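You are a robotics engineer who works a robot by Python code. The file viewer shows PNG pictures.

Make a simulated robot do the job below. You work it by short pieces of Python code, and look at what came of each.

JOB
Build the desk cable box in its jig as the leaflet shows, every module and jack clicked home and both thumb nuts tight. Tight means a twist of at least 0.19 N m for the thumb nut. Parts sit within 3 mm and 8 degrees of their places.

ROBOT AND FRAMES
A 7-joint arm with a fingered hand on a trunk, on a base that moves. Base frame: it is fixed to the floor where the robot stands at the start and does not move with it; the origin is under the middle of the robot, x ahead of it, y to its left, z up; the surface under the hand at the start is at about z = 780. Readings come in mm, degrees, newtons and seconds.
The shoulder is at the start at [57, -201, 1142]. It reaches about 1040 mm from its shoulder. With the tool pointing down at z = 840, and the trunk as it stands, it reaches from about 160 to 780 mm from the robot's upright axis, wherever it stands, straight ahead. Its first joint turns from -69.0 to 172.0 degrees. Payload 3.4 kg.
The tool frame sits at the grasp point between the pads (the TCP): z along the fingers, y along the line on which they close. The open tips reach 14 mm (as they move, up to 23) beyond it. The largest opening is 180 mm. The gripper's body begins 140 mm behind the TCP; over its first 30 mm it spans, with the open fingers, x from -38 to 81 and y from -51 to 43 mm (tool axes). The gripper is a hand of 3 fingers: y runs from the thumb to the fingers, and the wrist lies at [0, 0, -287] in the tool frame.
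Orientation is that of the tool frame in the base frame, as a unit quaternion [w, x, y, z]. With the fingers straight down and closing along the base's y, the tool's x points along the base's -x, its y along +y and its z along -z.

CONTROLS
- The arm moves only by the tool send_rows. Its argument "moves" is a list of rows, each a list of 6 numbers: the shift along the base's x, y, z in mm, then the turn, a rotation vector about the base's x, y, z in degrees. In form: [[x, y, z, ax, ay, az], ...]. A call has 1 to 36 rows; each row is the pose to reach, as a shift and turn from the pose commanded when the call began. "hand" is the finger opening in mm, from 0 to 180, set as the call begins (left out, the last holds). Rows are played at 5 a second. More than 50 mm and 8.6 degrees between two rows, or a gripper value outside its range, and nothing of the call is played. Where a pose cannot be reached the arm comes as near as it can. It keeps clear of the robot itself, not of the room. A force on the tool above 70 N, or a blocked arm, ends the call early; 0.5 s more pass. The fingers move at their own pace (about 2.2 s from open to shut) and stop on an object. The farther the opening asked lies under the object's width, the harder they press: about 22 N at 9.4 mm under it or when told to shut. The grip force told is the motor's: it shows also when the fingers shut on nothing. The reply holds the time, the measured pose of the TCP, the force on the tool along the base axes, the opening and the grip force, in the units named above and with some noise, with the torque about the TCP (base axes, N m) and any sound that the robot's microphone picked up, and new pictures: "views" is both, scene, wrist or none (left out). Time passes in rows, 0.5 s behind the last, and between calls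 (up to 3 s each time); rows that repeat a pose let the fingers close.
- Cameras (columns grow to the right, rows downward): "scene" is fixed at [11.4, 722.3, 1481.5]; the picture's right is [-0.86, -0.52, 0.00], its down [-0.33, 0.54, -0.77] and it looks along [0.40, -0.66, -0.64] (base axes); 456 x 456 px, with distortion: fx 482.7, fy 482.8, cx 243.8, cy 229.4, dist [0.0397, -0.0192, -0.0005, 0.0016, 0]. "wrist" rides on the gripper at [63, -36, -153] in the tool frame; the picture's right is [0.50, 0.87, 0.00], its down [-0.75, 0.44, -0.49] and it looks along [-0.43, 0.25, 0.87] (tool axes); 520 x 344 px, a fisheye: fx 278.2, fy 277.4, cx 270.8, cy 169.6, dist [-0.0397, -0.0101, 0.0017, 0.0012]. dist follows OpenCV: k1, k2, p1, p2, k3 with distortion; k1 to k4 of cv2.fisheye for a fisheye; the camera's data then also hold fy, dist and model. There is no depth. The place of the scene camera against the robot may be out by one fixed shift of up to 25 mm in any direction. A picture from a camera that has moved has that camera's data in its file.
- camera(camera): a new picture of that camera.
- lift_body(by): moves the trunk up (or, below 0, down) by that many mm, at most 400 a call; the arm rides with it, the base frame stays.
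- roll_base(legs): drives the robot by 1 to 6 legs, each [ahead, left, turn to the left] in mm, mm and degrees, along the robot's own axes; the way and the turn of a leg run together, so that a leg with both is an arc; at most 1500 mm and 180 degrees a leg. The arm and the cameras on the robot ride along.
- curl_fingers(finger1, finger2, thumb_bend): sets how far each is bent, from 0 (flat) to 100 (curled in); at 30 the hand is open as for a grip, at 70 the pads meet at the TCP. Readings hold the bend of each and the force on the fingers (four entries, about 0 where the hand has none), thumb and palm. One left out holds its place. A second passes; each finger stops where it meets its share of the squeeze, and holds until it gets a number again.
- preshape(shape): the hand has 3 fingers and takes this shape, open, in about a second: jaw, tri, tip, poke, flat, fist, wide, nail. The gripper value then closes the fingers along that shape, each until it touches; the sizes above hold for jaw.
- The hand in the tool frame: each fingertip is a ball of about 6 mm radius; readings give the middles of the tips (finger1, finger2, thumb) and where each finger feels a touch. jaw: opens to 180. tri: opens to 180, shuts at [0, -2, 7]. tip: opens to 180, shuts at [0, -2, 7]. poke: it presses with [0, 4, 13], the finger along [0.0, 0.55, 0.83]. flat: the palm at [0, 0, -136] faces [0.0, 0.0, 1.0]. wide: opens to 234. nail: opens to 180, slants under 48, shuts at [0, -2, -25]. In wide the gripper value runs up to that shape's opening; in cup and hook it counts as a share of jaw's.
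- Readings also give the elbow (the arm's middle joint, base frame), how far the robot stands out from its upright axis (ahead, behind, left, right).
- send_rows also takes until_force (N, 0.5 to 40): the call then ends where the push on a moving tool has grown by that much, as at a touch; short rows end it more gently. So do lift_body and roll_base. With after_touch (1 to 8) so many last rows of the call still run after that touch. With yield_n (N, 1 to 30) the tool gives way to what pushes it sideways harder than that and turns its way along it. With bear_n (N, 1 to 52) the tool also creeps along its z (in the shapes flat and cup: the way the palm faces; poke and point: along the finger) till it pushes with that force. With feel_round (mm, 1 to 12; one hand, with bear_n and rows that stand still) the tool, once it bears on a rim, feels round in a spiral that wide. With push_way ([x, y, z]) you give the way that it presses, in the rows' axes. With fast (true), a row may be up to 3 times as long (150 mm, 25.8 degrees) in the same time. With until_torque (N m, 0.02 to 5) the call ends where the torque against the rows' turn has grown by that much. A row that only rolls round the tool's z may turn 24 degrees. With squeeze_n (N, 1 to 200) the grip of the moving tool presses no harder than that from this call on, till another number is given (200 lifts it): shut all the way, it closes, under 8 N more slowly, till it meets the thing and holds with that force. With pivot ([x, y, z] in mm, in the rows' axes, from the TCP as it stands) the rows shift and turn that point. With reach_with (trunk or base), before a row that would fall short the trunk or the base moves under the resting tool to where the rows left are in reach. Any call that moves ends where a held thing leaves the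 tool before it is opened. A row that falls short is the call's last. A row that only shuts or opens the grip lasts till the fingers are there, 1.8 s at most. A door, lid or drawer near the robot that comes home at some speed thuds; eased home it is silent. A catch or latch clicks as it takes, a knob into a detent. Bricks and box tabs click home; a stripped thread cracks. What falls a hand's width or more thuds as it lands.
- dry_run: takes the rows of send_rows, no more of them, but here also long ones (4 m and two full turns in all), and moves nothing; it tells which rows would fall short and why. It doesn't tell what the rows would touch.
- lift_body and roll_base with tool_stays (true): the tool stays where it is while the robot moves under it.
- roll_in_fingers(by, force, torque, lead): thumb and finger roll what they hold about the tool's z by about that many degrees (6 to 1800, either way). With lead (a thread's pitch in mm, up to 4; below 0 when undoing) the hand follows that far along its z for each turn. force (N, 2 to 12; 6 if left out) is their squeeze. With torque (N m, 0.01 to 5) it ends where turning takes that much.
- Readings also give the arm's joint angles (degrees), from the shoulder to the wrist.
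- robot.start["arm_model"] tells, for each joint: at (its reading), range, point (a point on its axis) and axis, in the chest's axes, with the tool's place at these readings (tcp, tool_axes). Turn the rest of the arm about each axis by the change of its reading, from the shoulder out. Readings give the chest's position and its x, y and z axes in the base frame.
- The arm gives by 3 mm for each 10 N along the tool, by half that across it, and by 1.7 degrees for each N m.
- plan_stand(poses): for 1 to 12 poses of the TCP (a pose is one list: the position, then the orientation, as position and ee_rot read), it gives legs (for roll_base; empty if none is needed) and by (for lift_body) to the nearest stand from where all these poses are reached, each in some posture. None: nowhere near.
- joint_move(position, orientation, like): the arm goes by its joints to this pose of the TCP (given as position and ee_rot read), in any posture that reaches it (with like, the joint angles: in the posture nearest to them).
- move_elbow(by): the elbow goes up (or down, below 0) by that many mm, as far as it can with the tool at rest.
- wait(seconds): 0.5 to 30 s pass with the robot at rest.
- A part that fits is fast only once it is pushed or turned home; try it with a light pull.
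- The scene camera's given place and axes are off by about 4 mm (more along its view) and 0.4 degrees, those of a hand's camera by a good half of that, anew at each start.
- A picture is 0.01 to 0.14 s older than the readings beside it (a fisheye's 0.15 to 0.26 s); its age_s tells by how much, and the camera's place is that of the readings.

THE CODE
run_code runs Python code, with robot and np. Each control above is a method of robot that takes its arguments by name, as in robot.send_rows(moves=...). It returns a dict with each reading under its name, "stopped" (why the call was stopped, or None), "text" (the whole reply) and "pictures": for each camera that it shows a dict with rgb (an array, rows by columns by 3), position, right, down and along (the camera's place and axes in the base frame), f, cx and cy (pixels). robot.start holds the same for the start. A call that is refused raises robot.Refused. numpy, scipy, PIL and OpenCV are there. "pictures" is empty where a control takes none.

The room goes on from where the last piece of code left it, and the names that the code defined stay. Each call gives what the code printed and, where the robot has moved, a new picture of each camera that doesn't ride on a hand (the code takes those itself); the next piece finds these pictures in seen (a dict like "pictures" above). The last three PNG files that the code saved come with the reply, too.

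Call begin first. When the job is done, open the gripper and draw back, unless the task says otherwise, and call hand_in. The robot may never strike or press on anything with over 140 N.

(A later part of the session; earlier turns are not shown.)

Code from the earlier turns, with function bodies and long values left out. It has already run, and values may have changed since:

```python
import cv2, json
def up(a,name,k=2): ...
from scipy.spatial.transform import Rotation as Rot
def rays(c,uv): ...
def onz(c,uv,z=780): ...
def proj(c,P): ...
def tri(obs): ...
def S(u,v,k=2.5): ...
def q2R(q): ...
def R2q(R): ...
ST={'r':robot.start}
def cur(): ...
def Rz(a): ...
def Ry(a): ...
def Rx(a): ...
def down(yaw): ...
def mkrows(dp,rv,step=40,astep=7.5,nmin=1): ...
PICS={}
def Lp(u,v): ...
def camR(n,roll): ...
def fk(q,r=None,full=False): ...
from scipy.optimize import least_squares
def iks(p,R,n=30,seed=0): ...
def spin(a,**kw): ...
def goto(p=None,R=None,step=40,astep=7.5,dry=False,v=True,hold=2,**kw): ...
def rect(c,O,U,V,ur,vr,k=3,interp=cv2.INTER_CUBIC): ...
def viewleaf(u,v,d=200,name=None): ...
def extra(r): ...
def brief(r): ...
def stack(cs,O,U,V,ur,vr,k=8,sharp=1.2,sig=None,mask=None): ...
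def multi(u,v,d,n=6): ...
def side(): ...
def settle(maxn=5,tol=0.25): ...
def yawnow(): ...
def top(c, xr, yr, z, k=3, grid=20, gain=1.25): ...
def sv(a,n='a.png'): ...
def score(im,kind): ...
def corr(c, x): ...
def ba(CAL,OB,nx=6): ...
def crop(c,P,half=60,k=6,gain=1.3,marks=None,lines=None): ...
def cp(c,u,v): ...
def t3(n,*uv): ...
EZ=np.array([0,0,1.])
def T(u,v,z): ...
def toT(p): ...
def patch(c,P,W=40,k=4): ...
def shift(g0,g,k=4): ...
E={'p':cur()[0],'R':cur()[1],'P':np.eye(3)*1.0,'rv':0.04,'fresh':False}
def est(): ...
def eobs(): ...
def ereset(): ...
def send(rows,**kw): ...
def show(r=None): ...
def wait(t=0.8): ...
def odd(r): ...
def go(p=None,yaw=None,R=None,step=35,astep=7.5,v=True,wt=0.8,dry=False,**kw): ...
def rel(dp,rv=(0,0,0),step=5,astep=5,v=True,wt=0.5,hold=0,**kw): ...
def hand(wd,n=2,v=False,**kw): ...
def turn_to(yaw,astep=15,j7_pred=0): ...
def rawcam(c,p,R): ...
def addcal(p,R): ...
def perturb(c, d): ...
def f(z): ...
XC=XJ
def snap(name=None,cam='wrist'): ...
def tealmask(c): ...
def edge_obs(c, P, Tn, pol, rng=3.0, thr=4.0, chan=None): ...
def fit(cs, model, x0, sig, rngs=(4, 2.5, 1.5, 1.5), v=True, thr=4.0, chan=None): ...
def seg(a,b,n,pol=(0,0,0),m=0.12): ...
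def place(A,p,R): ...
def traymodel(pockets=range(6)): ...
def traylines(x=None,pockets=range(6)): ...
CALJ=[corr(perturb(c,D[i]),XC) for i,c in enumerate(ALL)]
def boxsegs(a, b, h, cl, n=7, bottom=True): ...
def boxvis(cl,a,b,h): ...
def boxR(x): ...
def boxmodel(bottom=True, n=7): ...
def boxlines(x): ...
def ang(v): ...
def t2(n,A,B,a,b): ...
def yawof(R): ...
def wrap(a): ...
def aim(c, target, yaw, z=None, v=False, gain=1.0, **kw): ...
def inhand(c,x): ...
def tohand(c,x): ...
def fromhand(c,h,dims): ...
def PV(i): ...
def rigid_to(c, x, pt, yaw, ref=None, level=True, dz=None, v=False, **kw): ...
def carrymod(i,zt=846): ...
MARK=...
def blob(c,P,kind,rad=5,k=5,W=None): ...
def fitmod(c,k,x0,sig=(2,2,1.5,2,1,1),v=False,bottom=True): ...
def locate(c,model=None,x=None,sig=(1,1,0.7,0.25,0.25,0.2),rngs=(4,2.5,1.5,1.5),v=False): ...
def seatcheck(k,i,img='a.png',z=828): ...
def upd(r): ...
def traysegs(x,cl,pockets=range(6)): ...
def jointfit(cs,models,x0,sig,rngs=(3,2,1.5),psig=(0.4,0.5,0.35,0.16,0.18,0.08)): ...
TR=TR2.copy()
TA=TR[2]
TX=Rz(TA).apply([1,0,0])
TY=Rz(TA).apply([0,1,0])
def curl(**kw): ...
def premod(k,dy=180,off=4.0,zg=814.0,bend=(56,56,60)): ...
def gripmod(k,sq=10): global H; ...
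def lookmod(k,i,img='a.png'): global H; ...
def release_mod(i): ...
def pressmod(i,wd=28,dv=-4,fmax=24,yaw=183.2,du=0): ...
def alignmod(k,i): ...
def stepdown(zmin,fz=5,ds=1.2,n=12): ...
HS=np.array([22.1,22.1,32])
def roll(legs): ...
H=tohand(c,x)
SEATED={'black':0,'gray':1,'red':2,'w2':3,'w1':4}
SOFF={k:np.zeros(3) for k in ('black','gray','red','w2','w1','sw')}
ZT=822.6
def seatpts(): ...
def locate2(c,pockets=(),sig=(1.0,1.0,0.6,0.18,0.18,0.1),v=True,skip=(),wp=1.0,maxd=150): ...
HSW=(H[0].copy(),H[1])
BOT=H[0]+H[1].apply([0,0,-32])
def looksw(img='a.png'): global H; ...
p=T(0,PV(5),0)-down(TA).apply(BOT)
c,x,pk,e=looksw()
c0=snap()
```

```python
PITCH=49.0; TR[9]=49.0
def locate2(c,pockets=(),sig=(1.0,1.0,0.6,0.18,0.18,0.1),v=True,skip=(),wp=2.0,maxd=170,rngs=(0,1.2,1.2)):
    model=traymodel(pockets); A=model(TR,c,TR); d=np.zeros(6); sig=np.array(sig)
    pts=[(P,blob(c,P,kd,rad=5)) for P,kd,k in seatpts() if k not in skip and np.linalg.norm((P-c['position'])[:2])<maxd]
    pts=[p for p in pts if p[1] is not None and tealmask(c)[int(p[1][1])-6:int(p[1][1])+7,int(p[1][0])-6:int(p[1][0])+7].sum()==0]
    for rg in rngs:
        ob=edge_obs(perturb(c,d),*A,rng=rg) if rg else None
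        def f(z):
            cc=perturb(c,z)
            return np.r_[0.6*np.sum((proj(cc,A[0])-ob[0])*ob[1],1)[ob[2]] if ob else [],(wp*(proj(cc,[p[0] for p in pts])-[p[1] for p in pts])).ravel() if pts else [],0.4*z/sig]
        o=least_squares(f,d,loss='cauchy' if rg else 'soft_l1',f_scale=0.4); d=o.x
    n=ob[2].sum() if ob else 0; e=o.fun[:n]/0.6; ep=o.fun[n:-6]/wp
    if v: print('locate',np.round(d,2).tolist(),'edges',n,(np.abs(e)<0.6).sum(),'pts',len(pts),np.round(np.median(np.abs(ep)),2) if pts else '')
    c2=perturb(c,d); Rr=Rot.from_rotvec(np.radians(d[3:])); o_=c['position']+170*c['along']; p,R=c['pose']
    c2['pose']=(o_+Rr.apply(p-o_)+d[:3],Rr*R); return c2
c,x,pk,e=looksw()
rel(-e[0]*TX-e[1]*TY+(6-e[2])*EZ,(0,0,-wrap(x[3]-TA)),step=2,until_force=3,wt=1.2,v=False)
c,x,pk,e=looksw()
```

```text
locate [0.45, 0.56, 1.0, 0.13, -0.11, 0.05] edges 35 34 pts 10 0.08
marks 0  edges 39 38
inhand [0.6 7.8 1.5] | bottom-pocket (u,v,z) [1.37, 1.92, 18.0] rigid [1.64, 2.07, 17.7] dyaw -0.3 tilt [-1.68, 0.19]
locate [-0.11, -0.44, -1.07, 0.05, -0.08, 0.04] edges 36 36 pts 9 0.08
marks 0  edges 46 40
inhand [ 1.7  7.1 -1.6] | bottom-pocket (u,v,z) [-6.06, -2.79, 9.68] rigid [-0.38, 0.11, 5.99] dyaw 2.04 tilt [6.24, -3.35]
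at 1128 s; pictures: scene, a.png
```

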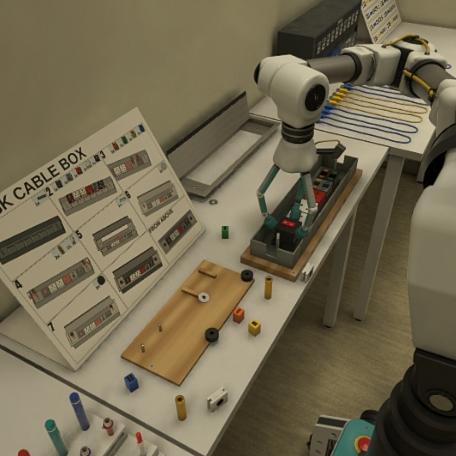

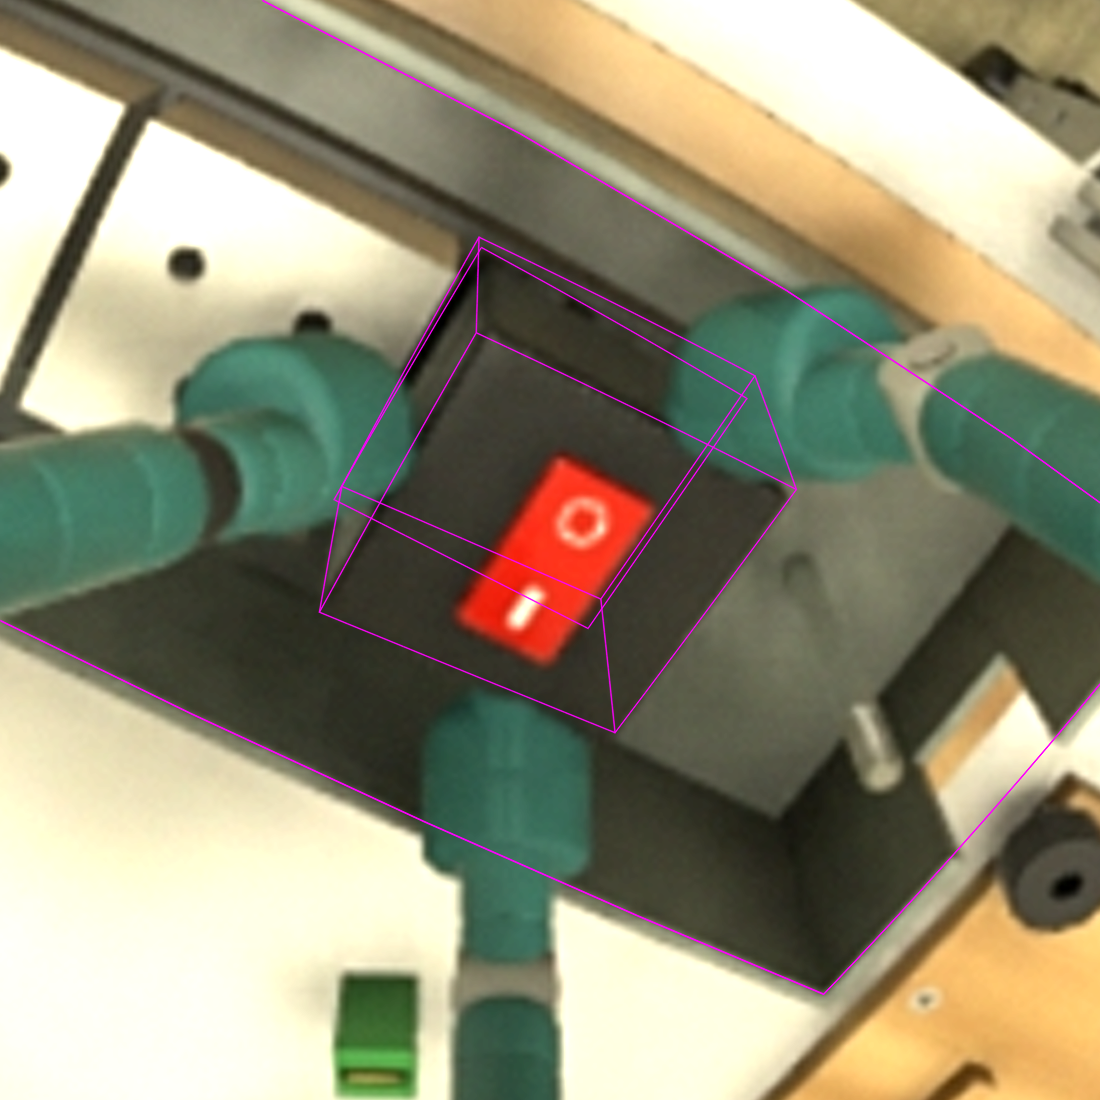

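```python
def looksw(img='a.png'):
    c=locate2(snap()); x=fromhand(c,HSW,HS); pk=T(0,PV(5),TR[4]); e=toT(c['pose'][0]+c['pose'][1].apply(BOT))-toT(pk)
    print('rigid',np.round(e,2).tolist(),'dyaw',round(wrap(x[3]-TA),2))
    if img: sv(crop(c,x[:3],110,5,lines=boxlines(x)+traylines(pockets=[5]),gain=1.7),img)
    return c,x,pk,e
for j in range(9):
    rel([0,0,-1.2],step=1.2,v=False,wt=0.6); rr=ST['r']; print(round(E['p'][2],1),rr['position'],rr['mean force'],rr['finger forces'],rr.get('touch'))
    if rr['mean force'][2]>5: break
c,x,pk,e=looksw()
```

```text
839.2 [342.2, 4.5, 840.5] [-0.33, -0.31, -0.02] [10.6, 10.5, 0.0, 0.0, 3.6, 0.0] [[22.0, 16.5, 7.2], [-22.3, 17.3, 6.8], [-0.3, -14.5, 7.7]]
838.4 [342.7, 2.3, 840.5] [-0.03, -0.3, -0.2] [10.6, 10.4, 0.0, 0.0, 3.6, 0.0] [[22.1, 16.1, 7.0], [-22.9, 16.8, 7.3], [-0.4, -14.1, 7.0]]
837.4 [341.8, 3.8, 838.6] [0.1, 0.01, -0.04] [10.6, 10.5, 0.0, 0.0, 3.6, 0.0] [[22.3, 15.6, 7.5], [-23.4, 17.0, 6.7], [-0.2, -14.0, 7.1]]
836.2 [340.1, 3.5, 836.2] [-0.08, 0.15, -0.1] [10.5, 10.4, 0.0, 0.0, 3.6, 0.0] [[22.1, 16.2, 7.2], [-22.6, 17.3, 6.8], [0.1, -13.2, 7.1]]
835.1 [341.5, 3.7, 836.8] [-0.24, 0.17, -0.52] [10.5, 10.3, 0.1, 0.0, 3.6, 0.0] [[21.8, 15.7, 7.0], [-23.0, 17.0, 7.3], [0.1, -13.5, 7.3]]
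834.1 [341.6, 3.0, 835.6] [0.86, 0.41, 1.59] [10.5, 11.0, 0.0, 0.0, 3.5, 0.0] [[21.9, 15.6, 6.8], [-22.5, 17.7, 7.5], [0.1, -13.9, 6.7]]
832.9 [341.7, 3.4, 835.2] [1.57, -0.62, 2.97] [10.7, 11.1, 0.0, 0.0, 4.4, 0.1] [[21.9, 16.2, 7.0], [-23.3, 16.3, 7.6], [-0.2, -14.7, 7.1]]
831.7 [341.0, 4.3, 835.1] [2.55, -0.63, 5.92] [10.6, 11.5, 0.1, 0.1, 6.8, 0.0] [[22.5, 15.9, 7.1], [-22.8, 17.3, 7.2], [0.1, -17.2, 10.6]]
locate [-0.76, 0.52, -0.02, 0.14, -0.09, 0.01] edges 36 35 pts 9 0.08
rigid [-0.88, -0.21, -0.56] dyaw -0.43
at 1136 s; pictures: scene, a.png
```

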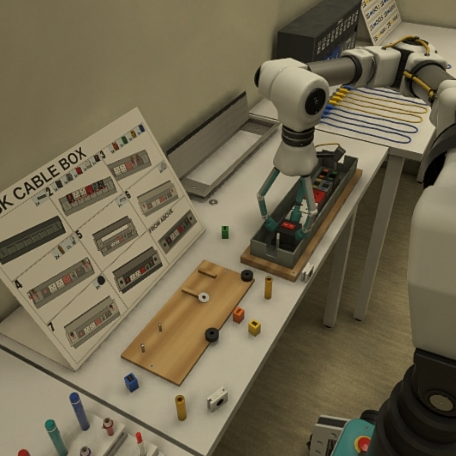

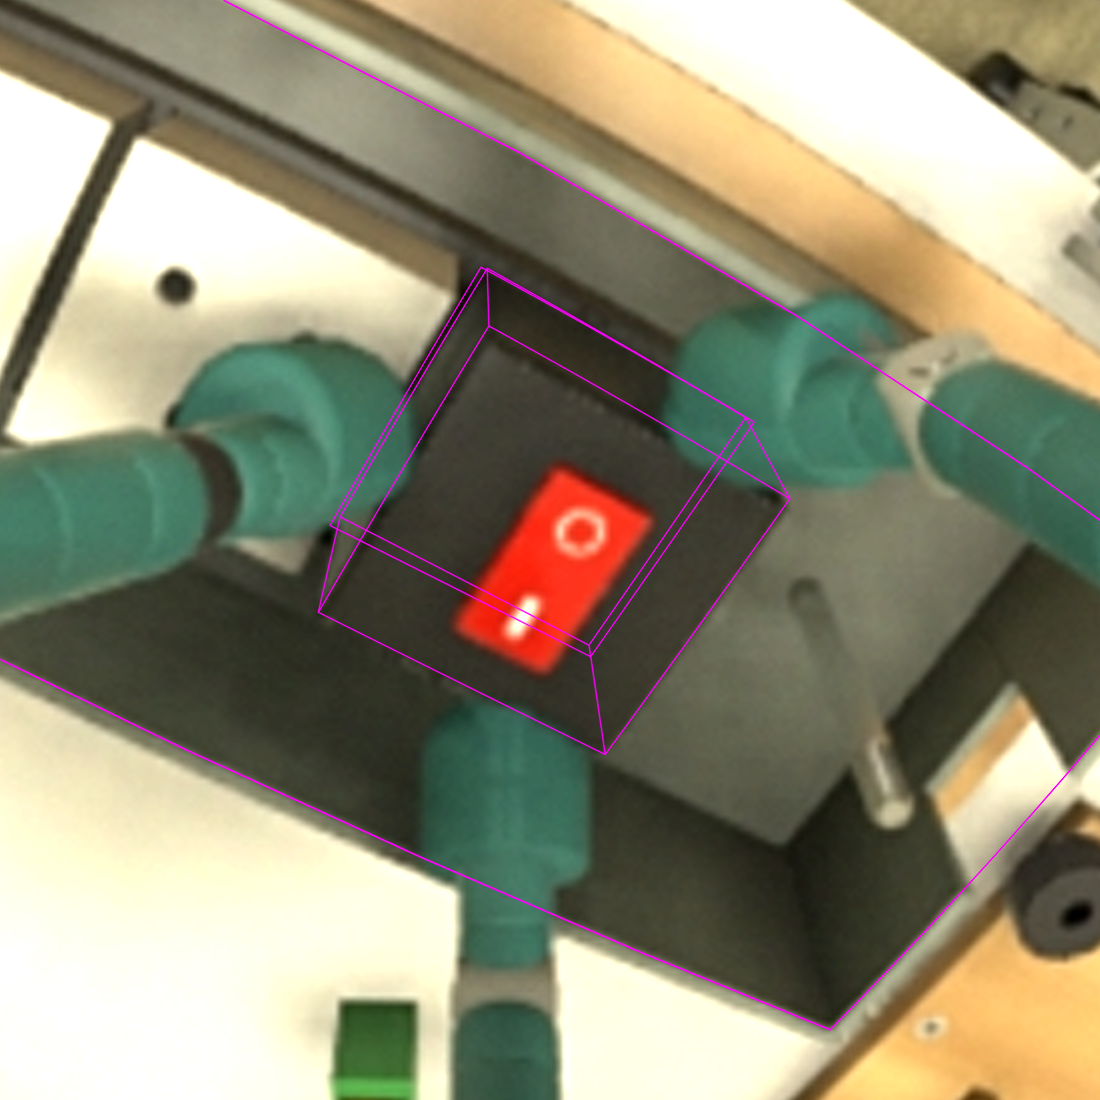

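```python
rel([1.8,0,0],step=1,wt=0.8); c,x,pk,e=looksw(None)
rel([0,0,1.5],step=1,wt=0.5)
hand(54,n=2,v=True); rel([0,0,24],step=4,until_force=6,v=False,wt=1); hand(80); wait(0.6)
c=locate2(snap()); x=fitmod(c,'sw',np.r_[T(0,PV(5),831),TA,0,0,HS],sig=(1,1,2,1,1,1),v=True,bottom=False); print(toT(x[:3])-[0,PV(5),0],x[3:6])
sv(crop(c,x[:3],80,7,lines=boxlines(np.r_[T(0,PV(5),831),TA,0,0,HS])[:1]+traylines(pockets=[5]),gain=1.8),'a.png')
```

```text
t=1137.7 est=[343.5   3.2 831.7] rd=[341.4   4.3 835. ] T=[  0.7 114.1 831.7] ypr=[ 3.3  0.1 -0.1] F=[-0.8 -1.5  6.1] M=[-0.1, 0.03, -0.03] w=38.7 g=10.4 ff=[10.7, 11.0, 0.0, 0.0, 8.3, 0.0] j7=156.0 mean force: [-0.6, -0.68, 5.66] | touch: [[21.8, 15.9, 7.2], [-22.7, 16.6, 7.6], [-0.1, -17.0, 10.3]]
locate [-0.78, 0.37, -1.24, 0.11, -0.1, 0.01] edges 35 35 pts 9 0.09
rigid [-0.54, -0.25, -0.66] dyaw -0.47
t=1138.9 est=[343.5   3.2 833.2] rd=[342.6   3.7 833.8] T=[  0.7 114.1 833.2] ypr=[ 3.3  0.1 -0.1] F=[-1.4 -0.7  4.1] M=[-0.1, 0.0, -0.05] w=38.7 g=10.1 ff=[10.9, 10.5, 0.1, 0.0, 8.0, 0.0] j7=156.0 mean force: [-1.79, -0.4, 3.61] | touch: [[21.3, 16.0, 6.6], [-23.7, 17.2, 6.7], [0.4, -16.8, 11.0]]
t=1141.7 est=[343.5   3.2 833.2] rd=[342.8   3.7 834.1] T=[  0.7 114.1 833.2] ypr=[ 3.3  0.1 -0.1] F=[-1.9  0.7  3.8] M=[0.06, -0.1, 0.04] w=58.4 g=0.1 ff=[1.8, 4.2, 0.1, 0.1, 0.1, 0.0] j7=155.8 mean force: [-0.52, 0.29, 1.16] | touch: [[44.6, 23.0, -3.0], [-45.1, 24.0, -3.1], -]
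locate [-0.94, -0.06, -0.06, 0.09, -0.08, 0.12] edges 39 39 pts 9 0.12
marks 0  edges 33 33
[ -4.2  -7.2 853.3] [ 3.2  0.5 -0.2]
at 1146 s; pictures: scene, a.png
```

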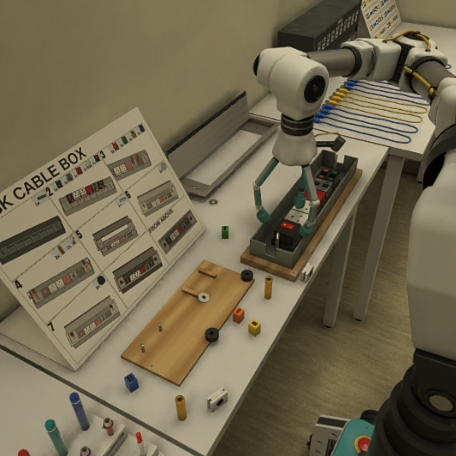

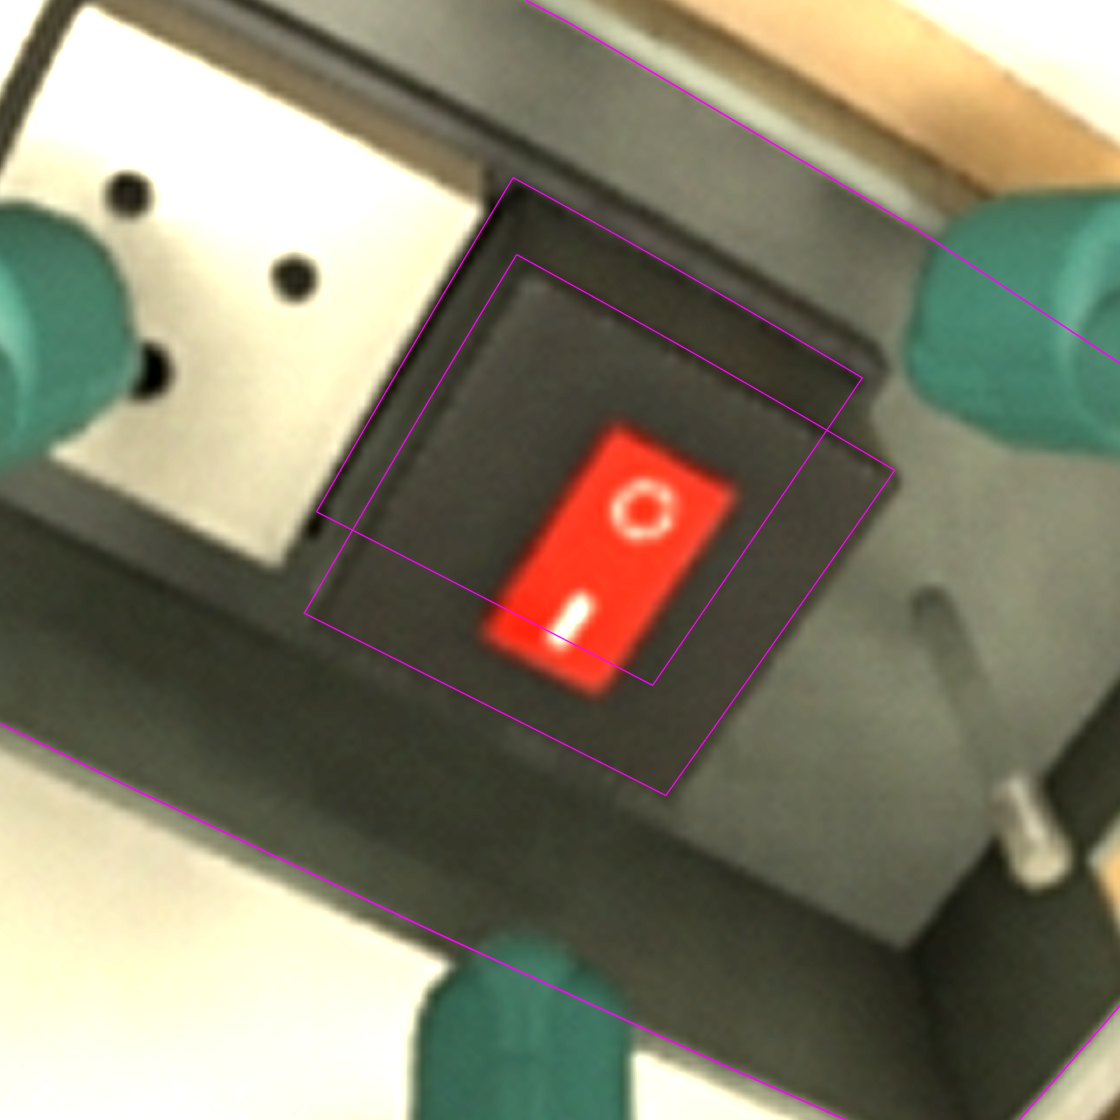

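```python
def pressmod2(i,wd=30,dv=4,fmax=22,yaw=3.2,du=0,z0=856):
    hand(wd,n=2); go([*T(du,PV(i)+dv,0)[:2],max(z0,E['p'][2])],yaw,v=False); go([*T(du,PV(i)+dv,0)[:2],z0],yaw,v=False,until_force=3,wt=1)
    c=locate2(snap()); print(toT(c['pose'][0])-[du,PV(i)+dv,0]); aim(c,T(du,PV(i)+dv,0),yaw)
    rel([0,0,-18],step=2,until_force=3,wt=0.5,v=False); out=[]
    for j in range(20):
        r=rel([0,0,-1.5],step=1.5,wt=0.5,v=False); rr=ST['r']; out.append((round(E['p'][2],1).item(),rr['position'][2],rr.get('mean force')[2]))
        if rr['force'][2]>fmax: break
    print(out); print(rr['finger forces'],rr.get('touch'))
    rel([0,0,872-E['p'][2]],step=6,v=False)
pressmod2(5)
hand(100); wait(0.6); c=locate2(snap())
sv(crop(c,T(0,PV(5),825),80,7,lines=boxlines(np.r_[T(0,PV(5),ZT),TA,0,0,HS])[:1],gain=1.8),'a.png')
```

```text
locate [-0.81, -1.29, -0.28, 0.22, -0.08, 0.22] edges 34 34 pts 11 0.1
[ -0.2   0.1 856.6]
!! t=1153.8 est=[342.3  15.4 844.5] rd=[342.5  15.  844.5] T=[  0.3 126.4 844.5] ypr=[ 3.1  0.  -0. ] F=[ 0.9 -0.3 -0.7] M=[0.03, 0.01, 0.01] w=31.8 g=0.0 ff=[0.0, 0.0, 0.0, 0.0, 0.0, 0.0] j7=157.9 stopped in row 8: FORCE
>>> 1163.5 heard: snap
!! t=1163.5 est=[342.2  15.2 832.1] rd=[342.6  15.4 838.2] T=[  0.2 126.2 832.1] ypr=[ 3.1  0.  -0. ] F=[-0.3  0.1 11.1] M=[-0.06, 0.02, 0.03] w=29.9 g=0.0 ff=[3.7, 2.5, 0.1, 0.0, 4.9, 0.0] j7=157.7 touch: [[16.8, 10.6, 14.2], [-19.4, 11.1, 15.4], [1.5, -24.6, 14.5]] | heard: snap
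[(842.6, 843.1, 2.18), (841.1, 841.1, 3.74), (839.6, 840.8, 6.45), (838.1, 840.7, 9.29), (836.6, 839.7, 9.8), (835.1, 839.2, 10.94), (833.6, 838.9, 14.84), (832.1, 838.0, 10.97), (830.6, 834.6, 11.02), (829.1, 834.4, 15.25), (827.6, 834.6, 19.23), (826.1, 834.5, 21.11), (824.6, 834.4, 26.19)]
[13.2, 2.9, 0.0, 0.0, 10.1, 0.0] [[19.5, 10.3, 13.6], [-19.1, 10.1, 13.1], [0.0, -22.7, 14.4]]
locate [-0.96, 0.43, -0.24, 0.26, -0.08, 0.19] edges 43 43 pts 10 0.11
at 1175 s; pictures: scene, a.png
```

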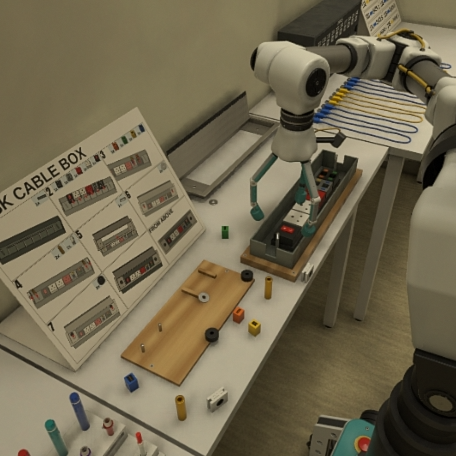

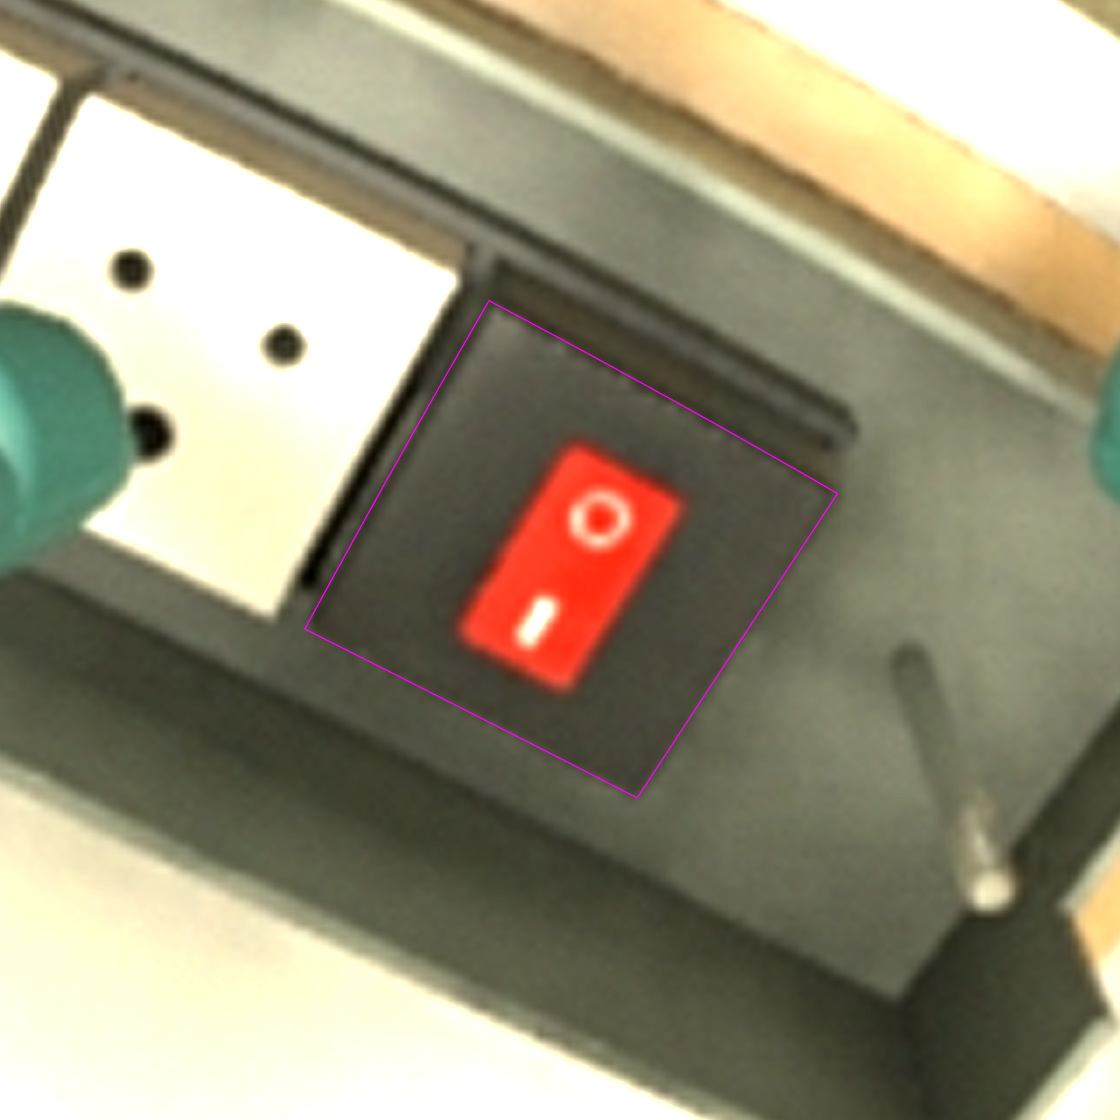

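```python
s1,s2=PICS['s1'],PICS['s2']
s1=corr(s1,XC);s2=corr(s2,XC)
for n,a,b in (('blue',(519,97),(244,131)),('orange',(961,258),(647,234)),('yellow',(932,329),(628,314)),('nut2',(838,215),(513,204)),('nut1',(1114,203),(851,158)),('washer2',(971,99),(652,67)),('grom2',(629,366),(352,360)),('pen top',(275,108),(65,168)),('pen base',(362,93),(152,137)),('pin1',(650,35),(335,62)),('pin2',(766,31),(428,38))):
    print(n,tri([(s1,S(*a)),(s2,S(*b))]))
print('sp1',onz(s1,S(540,287),781),onz(s1,S(523,320),824),'sp2',onz(s2,S(803,262),781),onz(s2,S(821,290),824))
go([*E['p'][:2],890],v=False); hand(90)
JV={}
def views(name,p,yaws,z=850):
    JV[name]=[]
    go([*p[:2],890],v=False)
    for yw in yaws:
        turn_to(yw); go([*p[:2],z],yw,v=False,wt=1.2,step=15,until_force=4); JV[name].append(snap())
    go([*p[:2],890],v=False)
views('green',[462,56],(30,120,210),z=870)
views('oy',[298,252],(250,150,60))
sv(np.hstack([crop(c,[466,56,795],30,7) for c in JV['green']]),'a.png')
sv(np.hstack([crop(c,[298,252,795],55,4) for c in JV['oy']]),'b.png')
```

```text
blue (array([396. , 452.3, 805.1]), array([0.2, 0.2]))
orange (array([322.8, 243.9, 806. ]), array([0., 0.]))
yellow (array([283.1, 253.7, 804.6]), array([0.6, 0.6]))
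nut2 (array([338.7, 307.2, 800.4]), array([0.2, 0.2]))
nut1 (array([360.8, 148.3, 797.4]), array([0.1, 0.1]))
washer2 (array([402. , 241.2, 793.8]), array([0.4, 0.4]))
grom2 (array([260.6, 406.6, 802.3]), array([0.1, 0.1]))
pen top (array([408.4, 542.4, 865.7]), array([0.8, 0.8]))
pen base (array([408.2, 536. , 792.1]), array([0., 0.]))
pin1 (array([421.7, 394. , 803. ]), array([0.6, 0.6]))
pin2 (array([424.7, 343.7, 803.8]), array([0.2, 0.2]))
sp1 [296.3 452.8 781. ] [294.7 453.  824. ] sp2 [302.7 165.7 781. ] [301.9 164.8 824. ]
at 1213 s; pictures: scene, a.png, b.png
```

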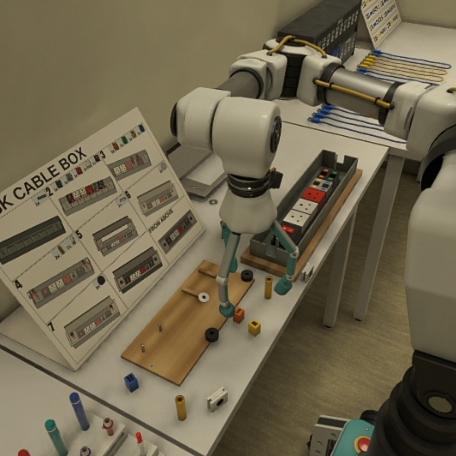

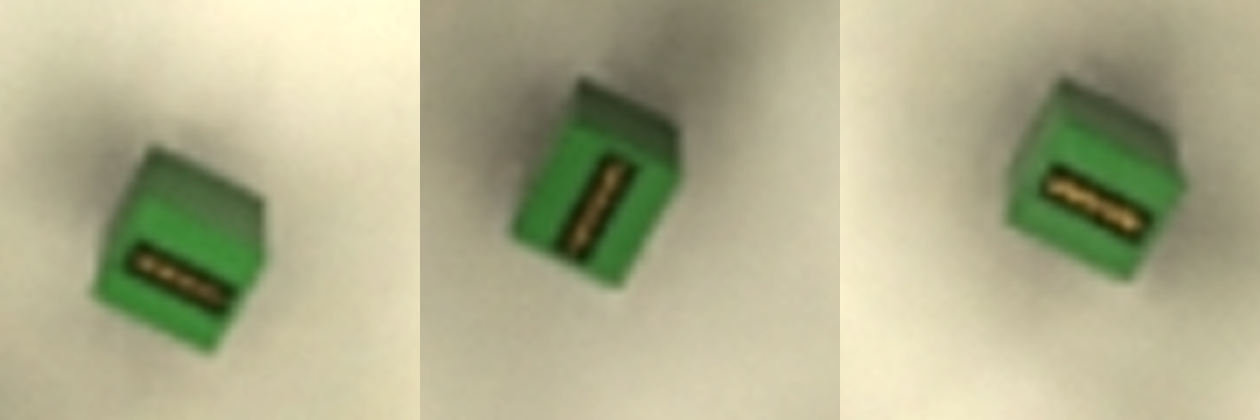

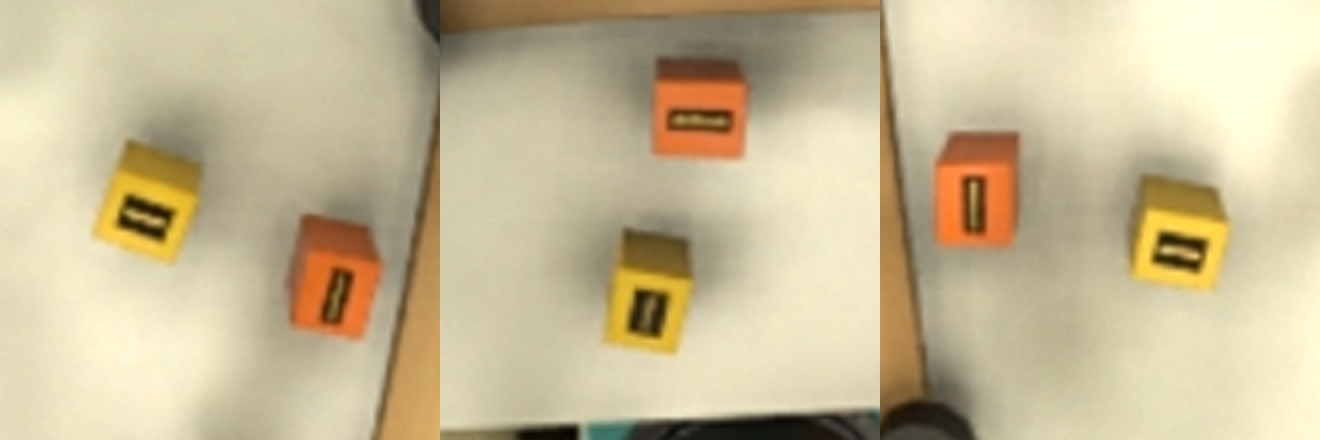

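```python
CH={'green':[-0.6,1,-0.4],'orange':[1,-0.4,-0.6],'yellow':[0.5,0.5,-1],'blue':[-1,0,1]}
JK={}
for k,cs,x0 in (('green',JV['green'],[466,56,805,33]),('orange',JV['oy'],[323,244,805,0]),('yellow',JV['oy'],[283,254,805,85])):
    pts=[]
    for c in cs:
        im=rect(c,[*x0[:2],805],[1,0,0],[0,-1,0],(-14,14),(-14,14),5)
    x=fit(cs,boxmodel(n=5),[*x0,0,0,7.5,8,24],[3,3,2,5,0,0,1,1,2],rngs=(4,2.5,1.5,1.5),thr=6)
    JK[k],_=jointfit(cs,[boxmodel(n=5)]*3,x,[3,3,2,5,0,0,1,1,2],rngs=(1.5,1.2))
    if k=='green': sv(np.hstack([crop(perturb(c,d),x[:3],25,8,lines=boxlines(JK[k])) for c,d in zip(cs,_)]),'a.png')
    if k=='yellow': sv(np.hstack([crop(perturb(c,d),x[:3],25,8,lines=boxlines(JK[k])) for c,d in zip(cs,_)]),'b.png')
c=CALJ[12]; m=np.array([413.5,-374.7,814]); 
ims=[rect(CALJ[i],m,Rz(6.5).apply([0,-1,0]),Rz(6.5).apply([1,0,0]),(-25,25),(-25,25),9) for i in (12,13,3)]
im=np.clip(np.hstack(ims)*1.6,0,255).astype(np.uint8)
for j in range(3):
    for g in range(-20,21,5):
        cv2.line(im,(j*450+(g+25)*9,0),(j*450+(g+25)*9,449),(255,0,255),1) if g in(-10,0,10) else None; cv2.line(im,(0,(g+25)*9),(1349,(g+25)*9),(255,0,255),1) if g in (-20,0,20) else None
sv(im,'c.png')
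```

```text
fit [466.58, 54.79, 805.73, 32.32, 0.0, 0.0, 7.33, 7.89, 27.14] n 43 of 82 inl 32 med 0.13
[466.4, 54.7, 806.08, 32.05, 0.0, 0.0, 7.38, 7.87, 27.69] 45 0.15 [0.09, 0.16, 0.02, 0.01, 0.03, 0.0]
fit [322.61, 244.16, 805.62, -1.34, 0.0, 0.0, 7.41, 8.32, 24.32] n 82 of 82 inl 79 med 0.17
[322.63, 244.3, 805.62, -1.51, 0.0, 0.0, 7.4, 8.38, 24.25] 82 0.14 [0.03, 0.19, 0.01, 0.05, 0.0, 0.0]
fit [282.78, 253.92, 805.59, 79.26, 0.0, 0.0, 7.4, 8.37, 23.67] n 77 of 77 inl 69 med 0.19
[282.94, 254.13, 805.7, 79.31, 0.0, 0.0, 7.39, 8.38, 23.8] 69 0.11 [0.1, 0.36, 0.06, 0.04, 0.02, 0.0]
at 1213 s; pictures: a.png, b.png, c.png
```

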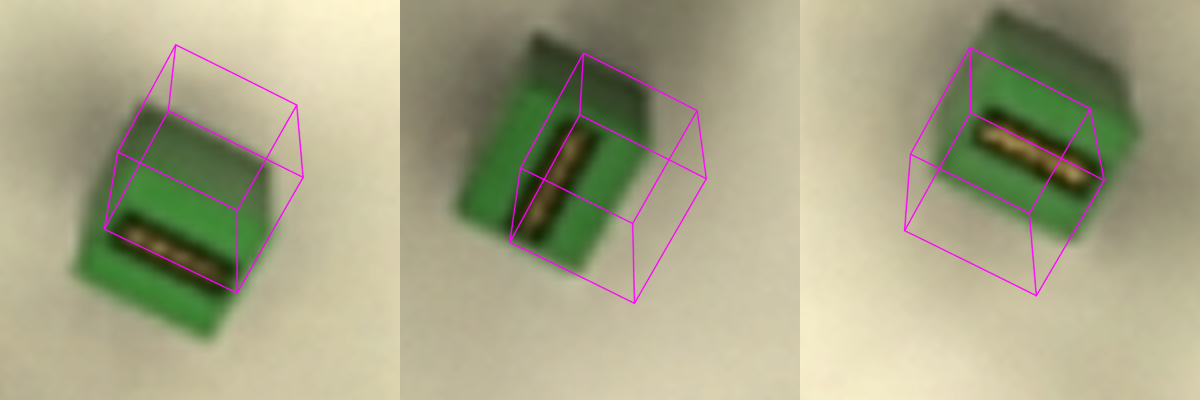

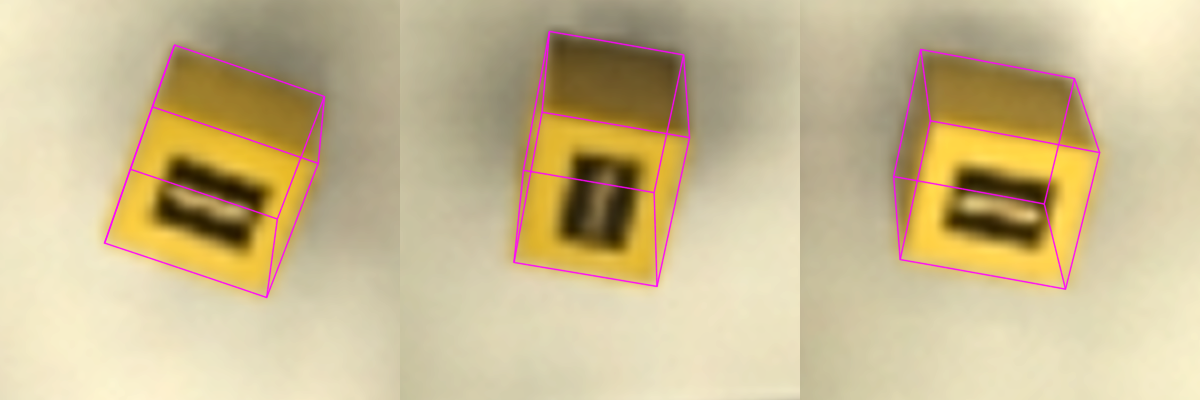

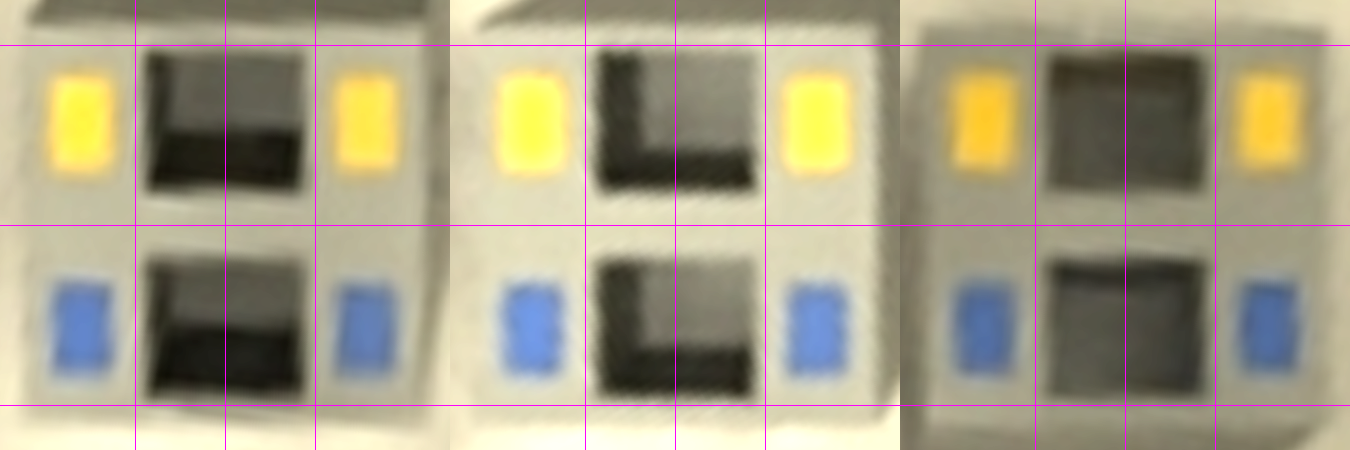

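```python
HJ=np.array([7.35,8.35,24.0]); JK['orange'][6:9]=HJ; JK['yellow'][6:9]=HJ
x=fit(JV['green'],boxmodel(n=5),[471,59,805.6,33,0,0,*HJ],[3,3,0.5,5,0,0,0,0,0],rngs=(4,2.5,1.5,1.5),thr=6); JK['green']=x
def fitjack(c,x0,sig,rngs=(3,2,1.3,1.3),v=True,thr=6):
    return fit([c],boxmodel(n=8),x0,list(sig)+[0,0,0],rngs=rngs,thr=thr,v=v)
def prejack(k,dy=90,off=5.0,zg=806.5,bend=(63,63,67)):
    m=JK[k]; yaw=m[3]+dy
    if E['p'][2]<880: go([*E['p'][:2],890],v=False,step=15)
    hand(50,n=1)
    tgt=m[:3]-down(yaw).apply([0,off,0]); go([*tgt[:2],890],v=False); turn_to(yaw); go([*tgt[:2],890],yaw,v=False); go([*tgt[:2],828],yaw,v=False,until_force=3,step=10,wt=1.2)
    for it in range(2):
        c=snap(); x=fitjack(c,JK[k],(3,3,0.4,3,0,0),rngs=(4,2.5,1.5,1.3)); JK[k]=x
        yaw=x[3]+dy; tgt=x[:3]-down(yaw).apply([0,off,0]); print('pose',c['pose'][0],'target',tgt)
        if it==0: aim(c,tgt,yaw,z=zg,step=3,until_force=2.5,wt=1.0)
        elif np.linalg.norm((tgt-c['pose'][0])[:2])>0.8: aim(c,tgt,yaw,wt=0.8)
    curl(finger1=bend[0],finger2=bend[1],thumb_bend=bend[2]); wait(0.6); print(ST['r']['fingertips'],ST['r']['finger forces'])
    c=snap(); x=fitjack(c,JK[k],(2,2,0.4,2,0,0)); JK[k]=x
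    print('in hand',inhand(c,x))
    sv(np.hstack([crop(c,x[:3]-[0,0,8],40,8),crop(c,x[:3]-[0,0,8],40,8,lines=boxlines(x))]),'b.png')
    return c
c=prejack('green')
```

```text
fit [472.2, 57.97, 805.64, 32.07, 0.0, 0.0, 7.35, 8.35, 24.0] n 77 of 82 inl 69 med 0.2
fit [470.77, 59.72, 801.75, 31.64, 0.0, 0.0, 7.35, 8.35, 24.0] n 60 of 60 inl 56 med 0.12
pose [475.7  62.  826.7] target [475.   62.3 801.8]
fit [472.47, 58.35, 804.91, 31.52, 0.0, 0.0, 7.35, 8.35, 24.0] n 60 of 60 inl 54 med 0.1
pose [478.1  60.1 806.7] target [476.7  61.  804.9]
[[18.9, 11.2, 6.9], [-18.4, 10.9, 7.7], [0.5, -12.9, 7.0]] [0.1, 0.0, 0.1, 0.1, 0.0, 0.0]
fit [471.96, 58.69, 804.9, 31.82, 0.0, 0.0, 7.35, 8.35, 24.0] n 47 of 60 inl 41 med 0.2
in hand (array([0.4, 5.1, 1.4]), array([89.9, -0.1,  0.2]))
at 1231 s; pictures: scene, b.png
```

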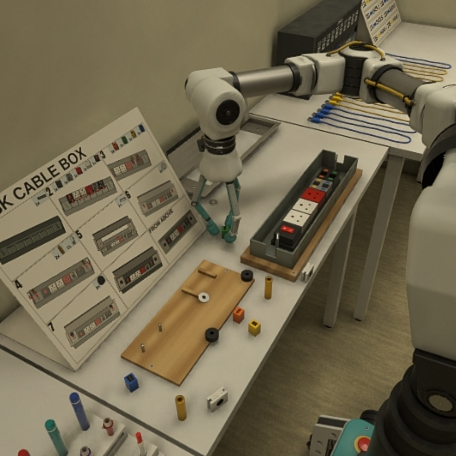

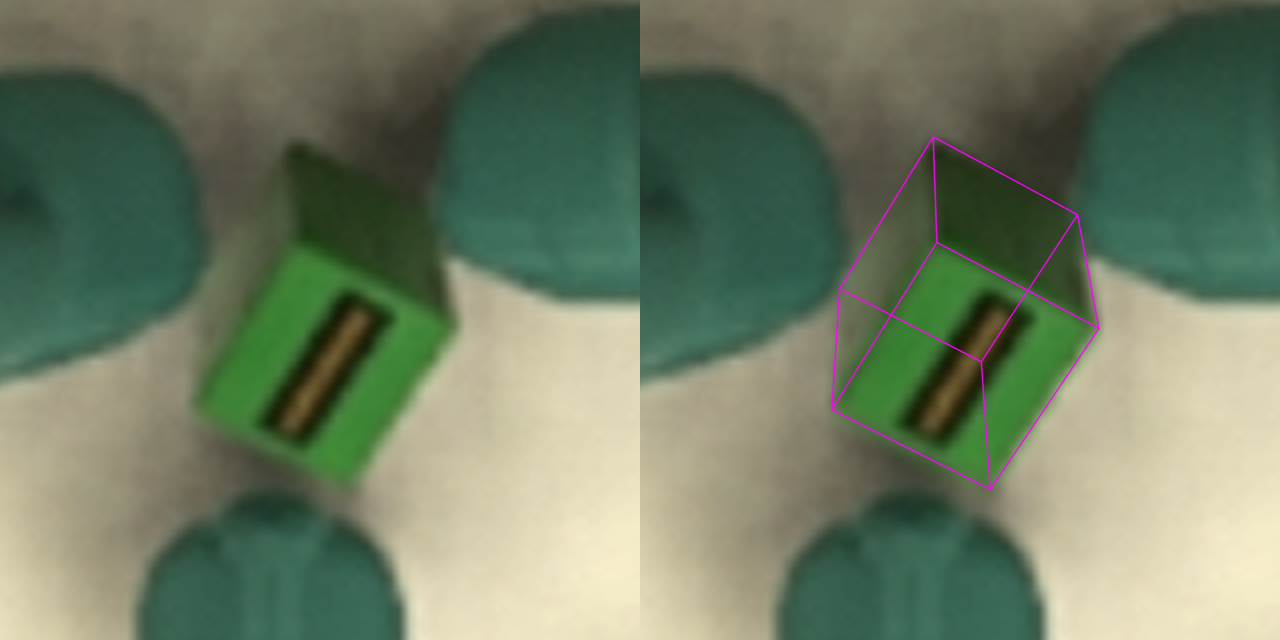

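```python
def gripjack(k,sq=6):
    global H
    hand(0,n=5,squeeze_n=sq); wait(0.8); show(); print(ST['r']['fingertips'])
    c=snap(); x=fitjack(c,JK[k],(2,2,0.1,3,4,4)); H=tohand(c,x); print('in hand',inhand(c,x)); im=crop(c,x[:3]-[0,0,8],40,8,lines=boxlines(x))
    rel([0,0,20],step=4,v=False,wt=1.5); show()
    c=snap(); x=fitjack(c,fromhand(c,H,HJ),(2,2,0.15,3,4,4)); H=tohand(c,x); print('in hand',inhand(c,x))
    sv(np.hstack([im,crop(c,x[:3]-[0,0,8],40,8,lines=boxlines(x))]),'b.png')
    sv(crop(c,x[:3]-[0,0,8],40,8),'a.png')
gripjack('green')
```

```text
t=1233.4 est=[474.5  61.7 806.4] rd=[475.3  61.8 806.4] T=[134.8 165.3 806.4] ypr=[121.5  -0.    0. ] F=[ 0.3  1.3 -0.5] M=[0.02, 0.01, -0.02] w=6.7 g=6.4 ff=[4.0, 3.9, 0.0, 0.1, 5.0, 0.0] j7=28.5 mean force: [-0.03, -0.32, 0.07] | touch: [[9.5, 8.1, 6.8], [-7.7, 8.1, 7.6], [-0.2, 2.3, 6.9]]
[[13.3, 7.4, 7.1], [-12.6, 8.1, 6.7], [0.7, -2.9, 6.7]]
fit [471.89, 58.65, 804.9, 31.5, 0.01, -0.17, 7.35, 8.35, 24.0] n 7 of 60 inl 7 med 0.05
in hand (array([0.4, 5.2, 1.3]), array([90.2, -0.1,  0.4]))
t=1236.3 est=[474.5  61.6 826.4] rd=[473.9  61.1 826.2] T=[134.7 165.3 826.4] ypr=[121.5  -0.    0. ] F=[-1.1  0.4 -0.2] M=[-0.01, 0.0, -0.02] w=8.5 g=6.0 ff=[5.0, 5.1, 0.0, 0.0, 4.3, 0.0] j7=28.8 mean force: [-0.14, 0.12, -0.22] | touch: [[8.5, 7.4, 8.0], [-7.7, 8.1, 7.4], [0.2, 2.1, 7.2]]
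fit [469.85, 59.7, 824.24, 31.29, 0.1, 1.92, 7.35, 8.35, 24.0] n 10 of 60 inl 10 med 0.08
in hand (array([0.1, 5.2, 1.3]), array([90.3, -0. , -1.8]))
at 1236 s; pictures: scene, b.png, a.png
```

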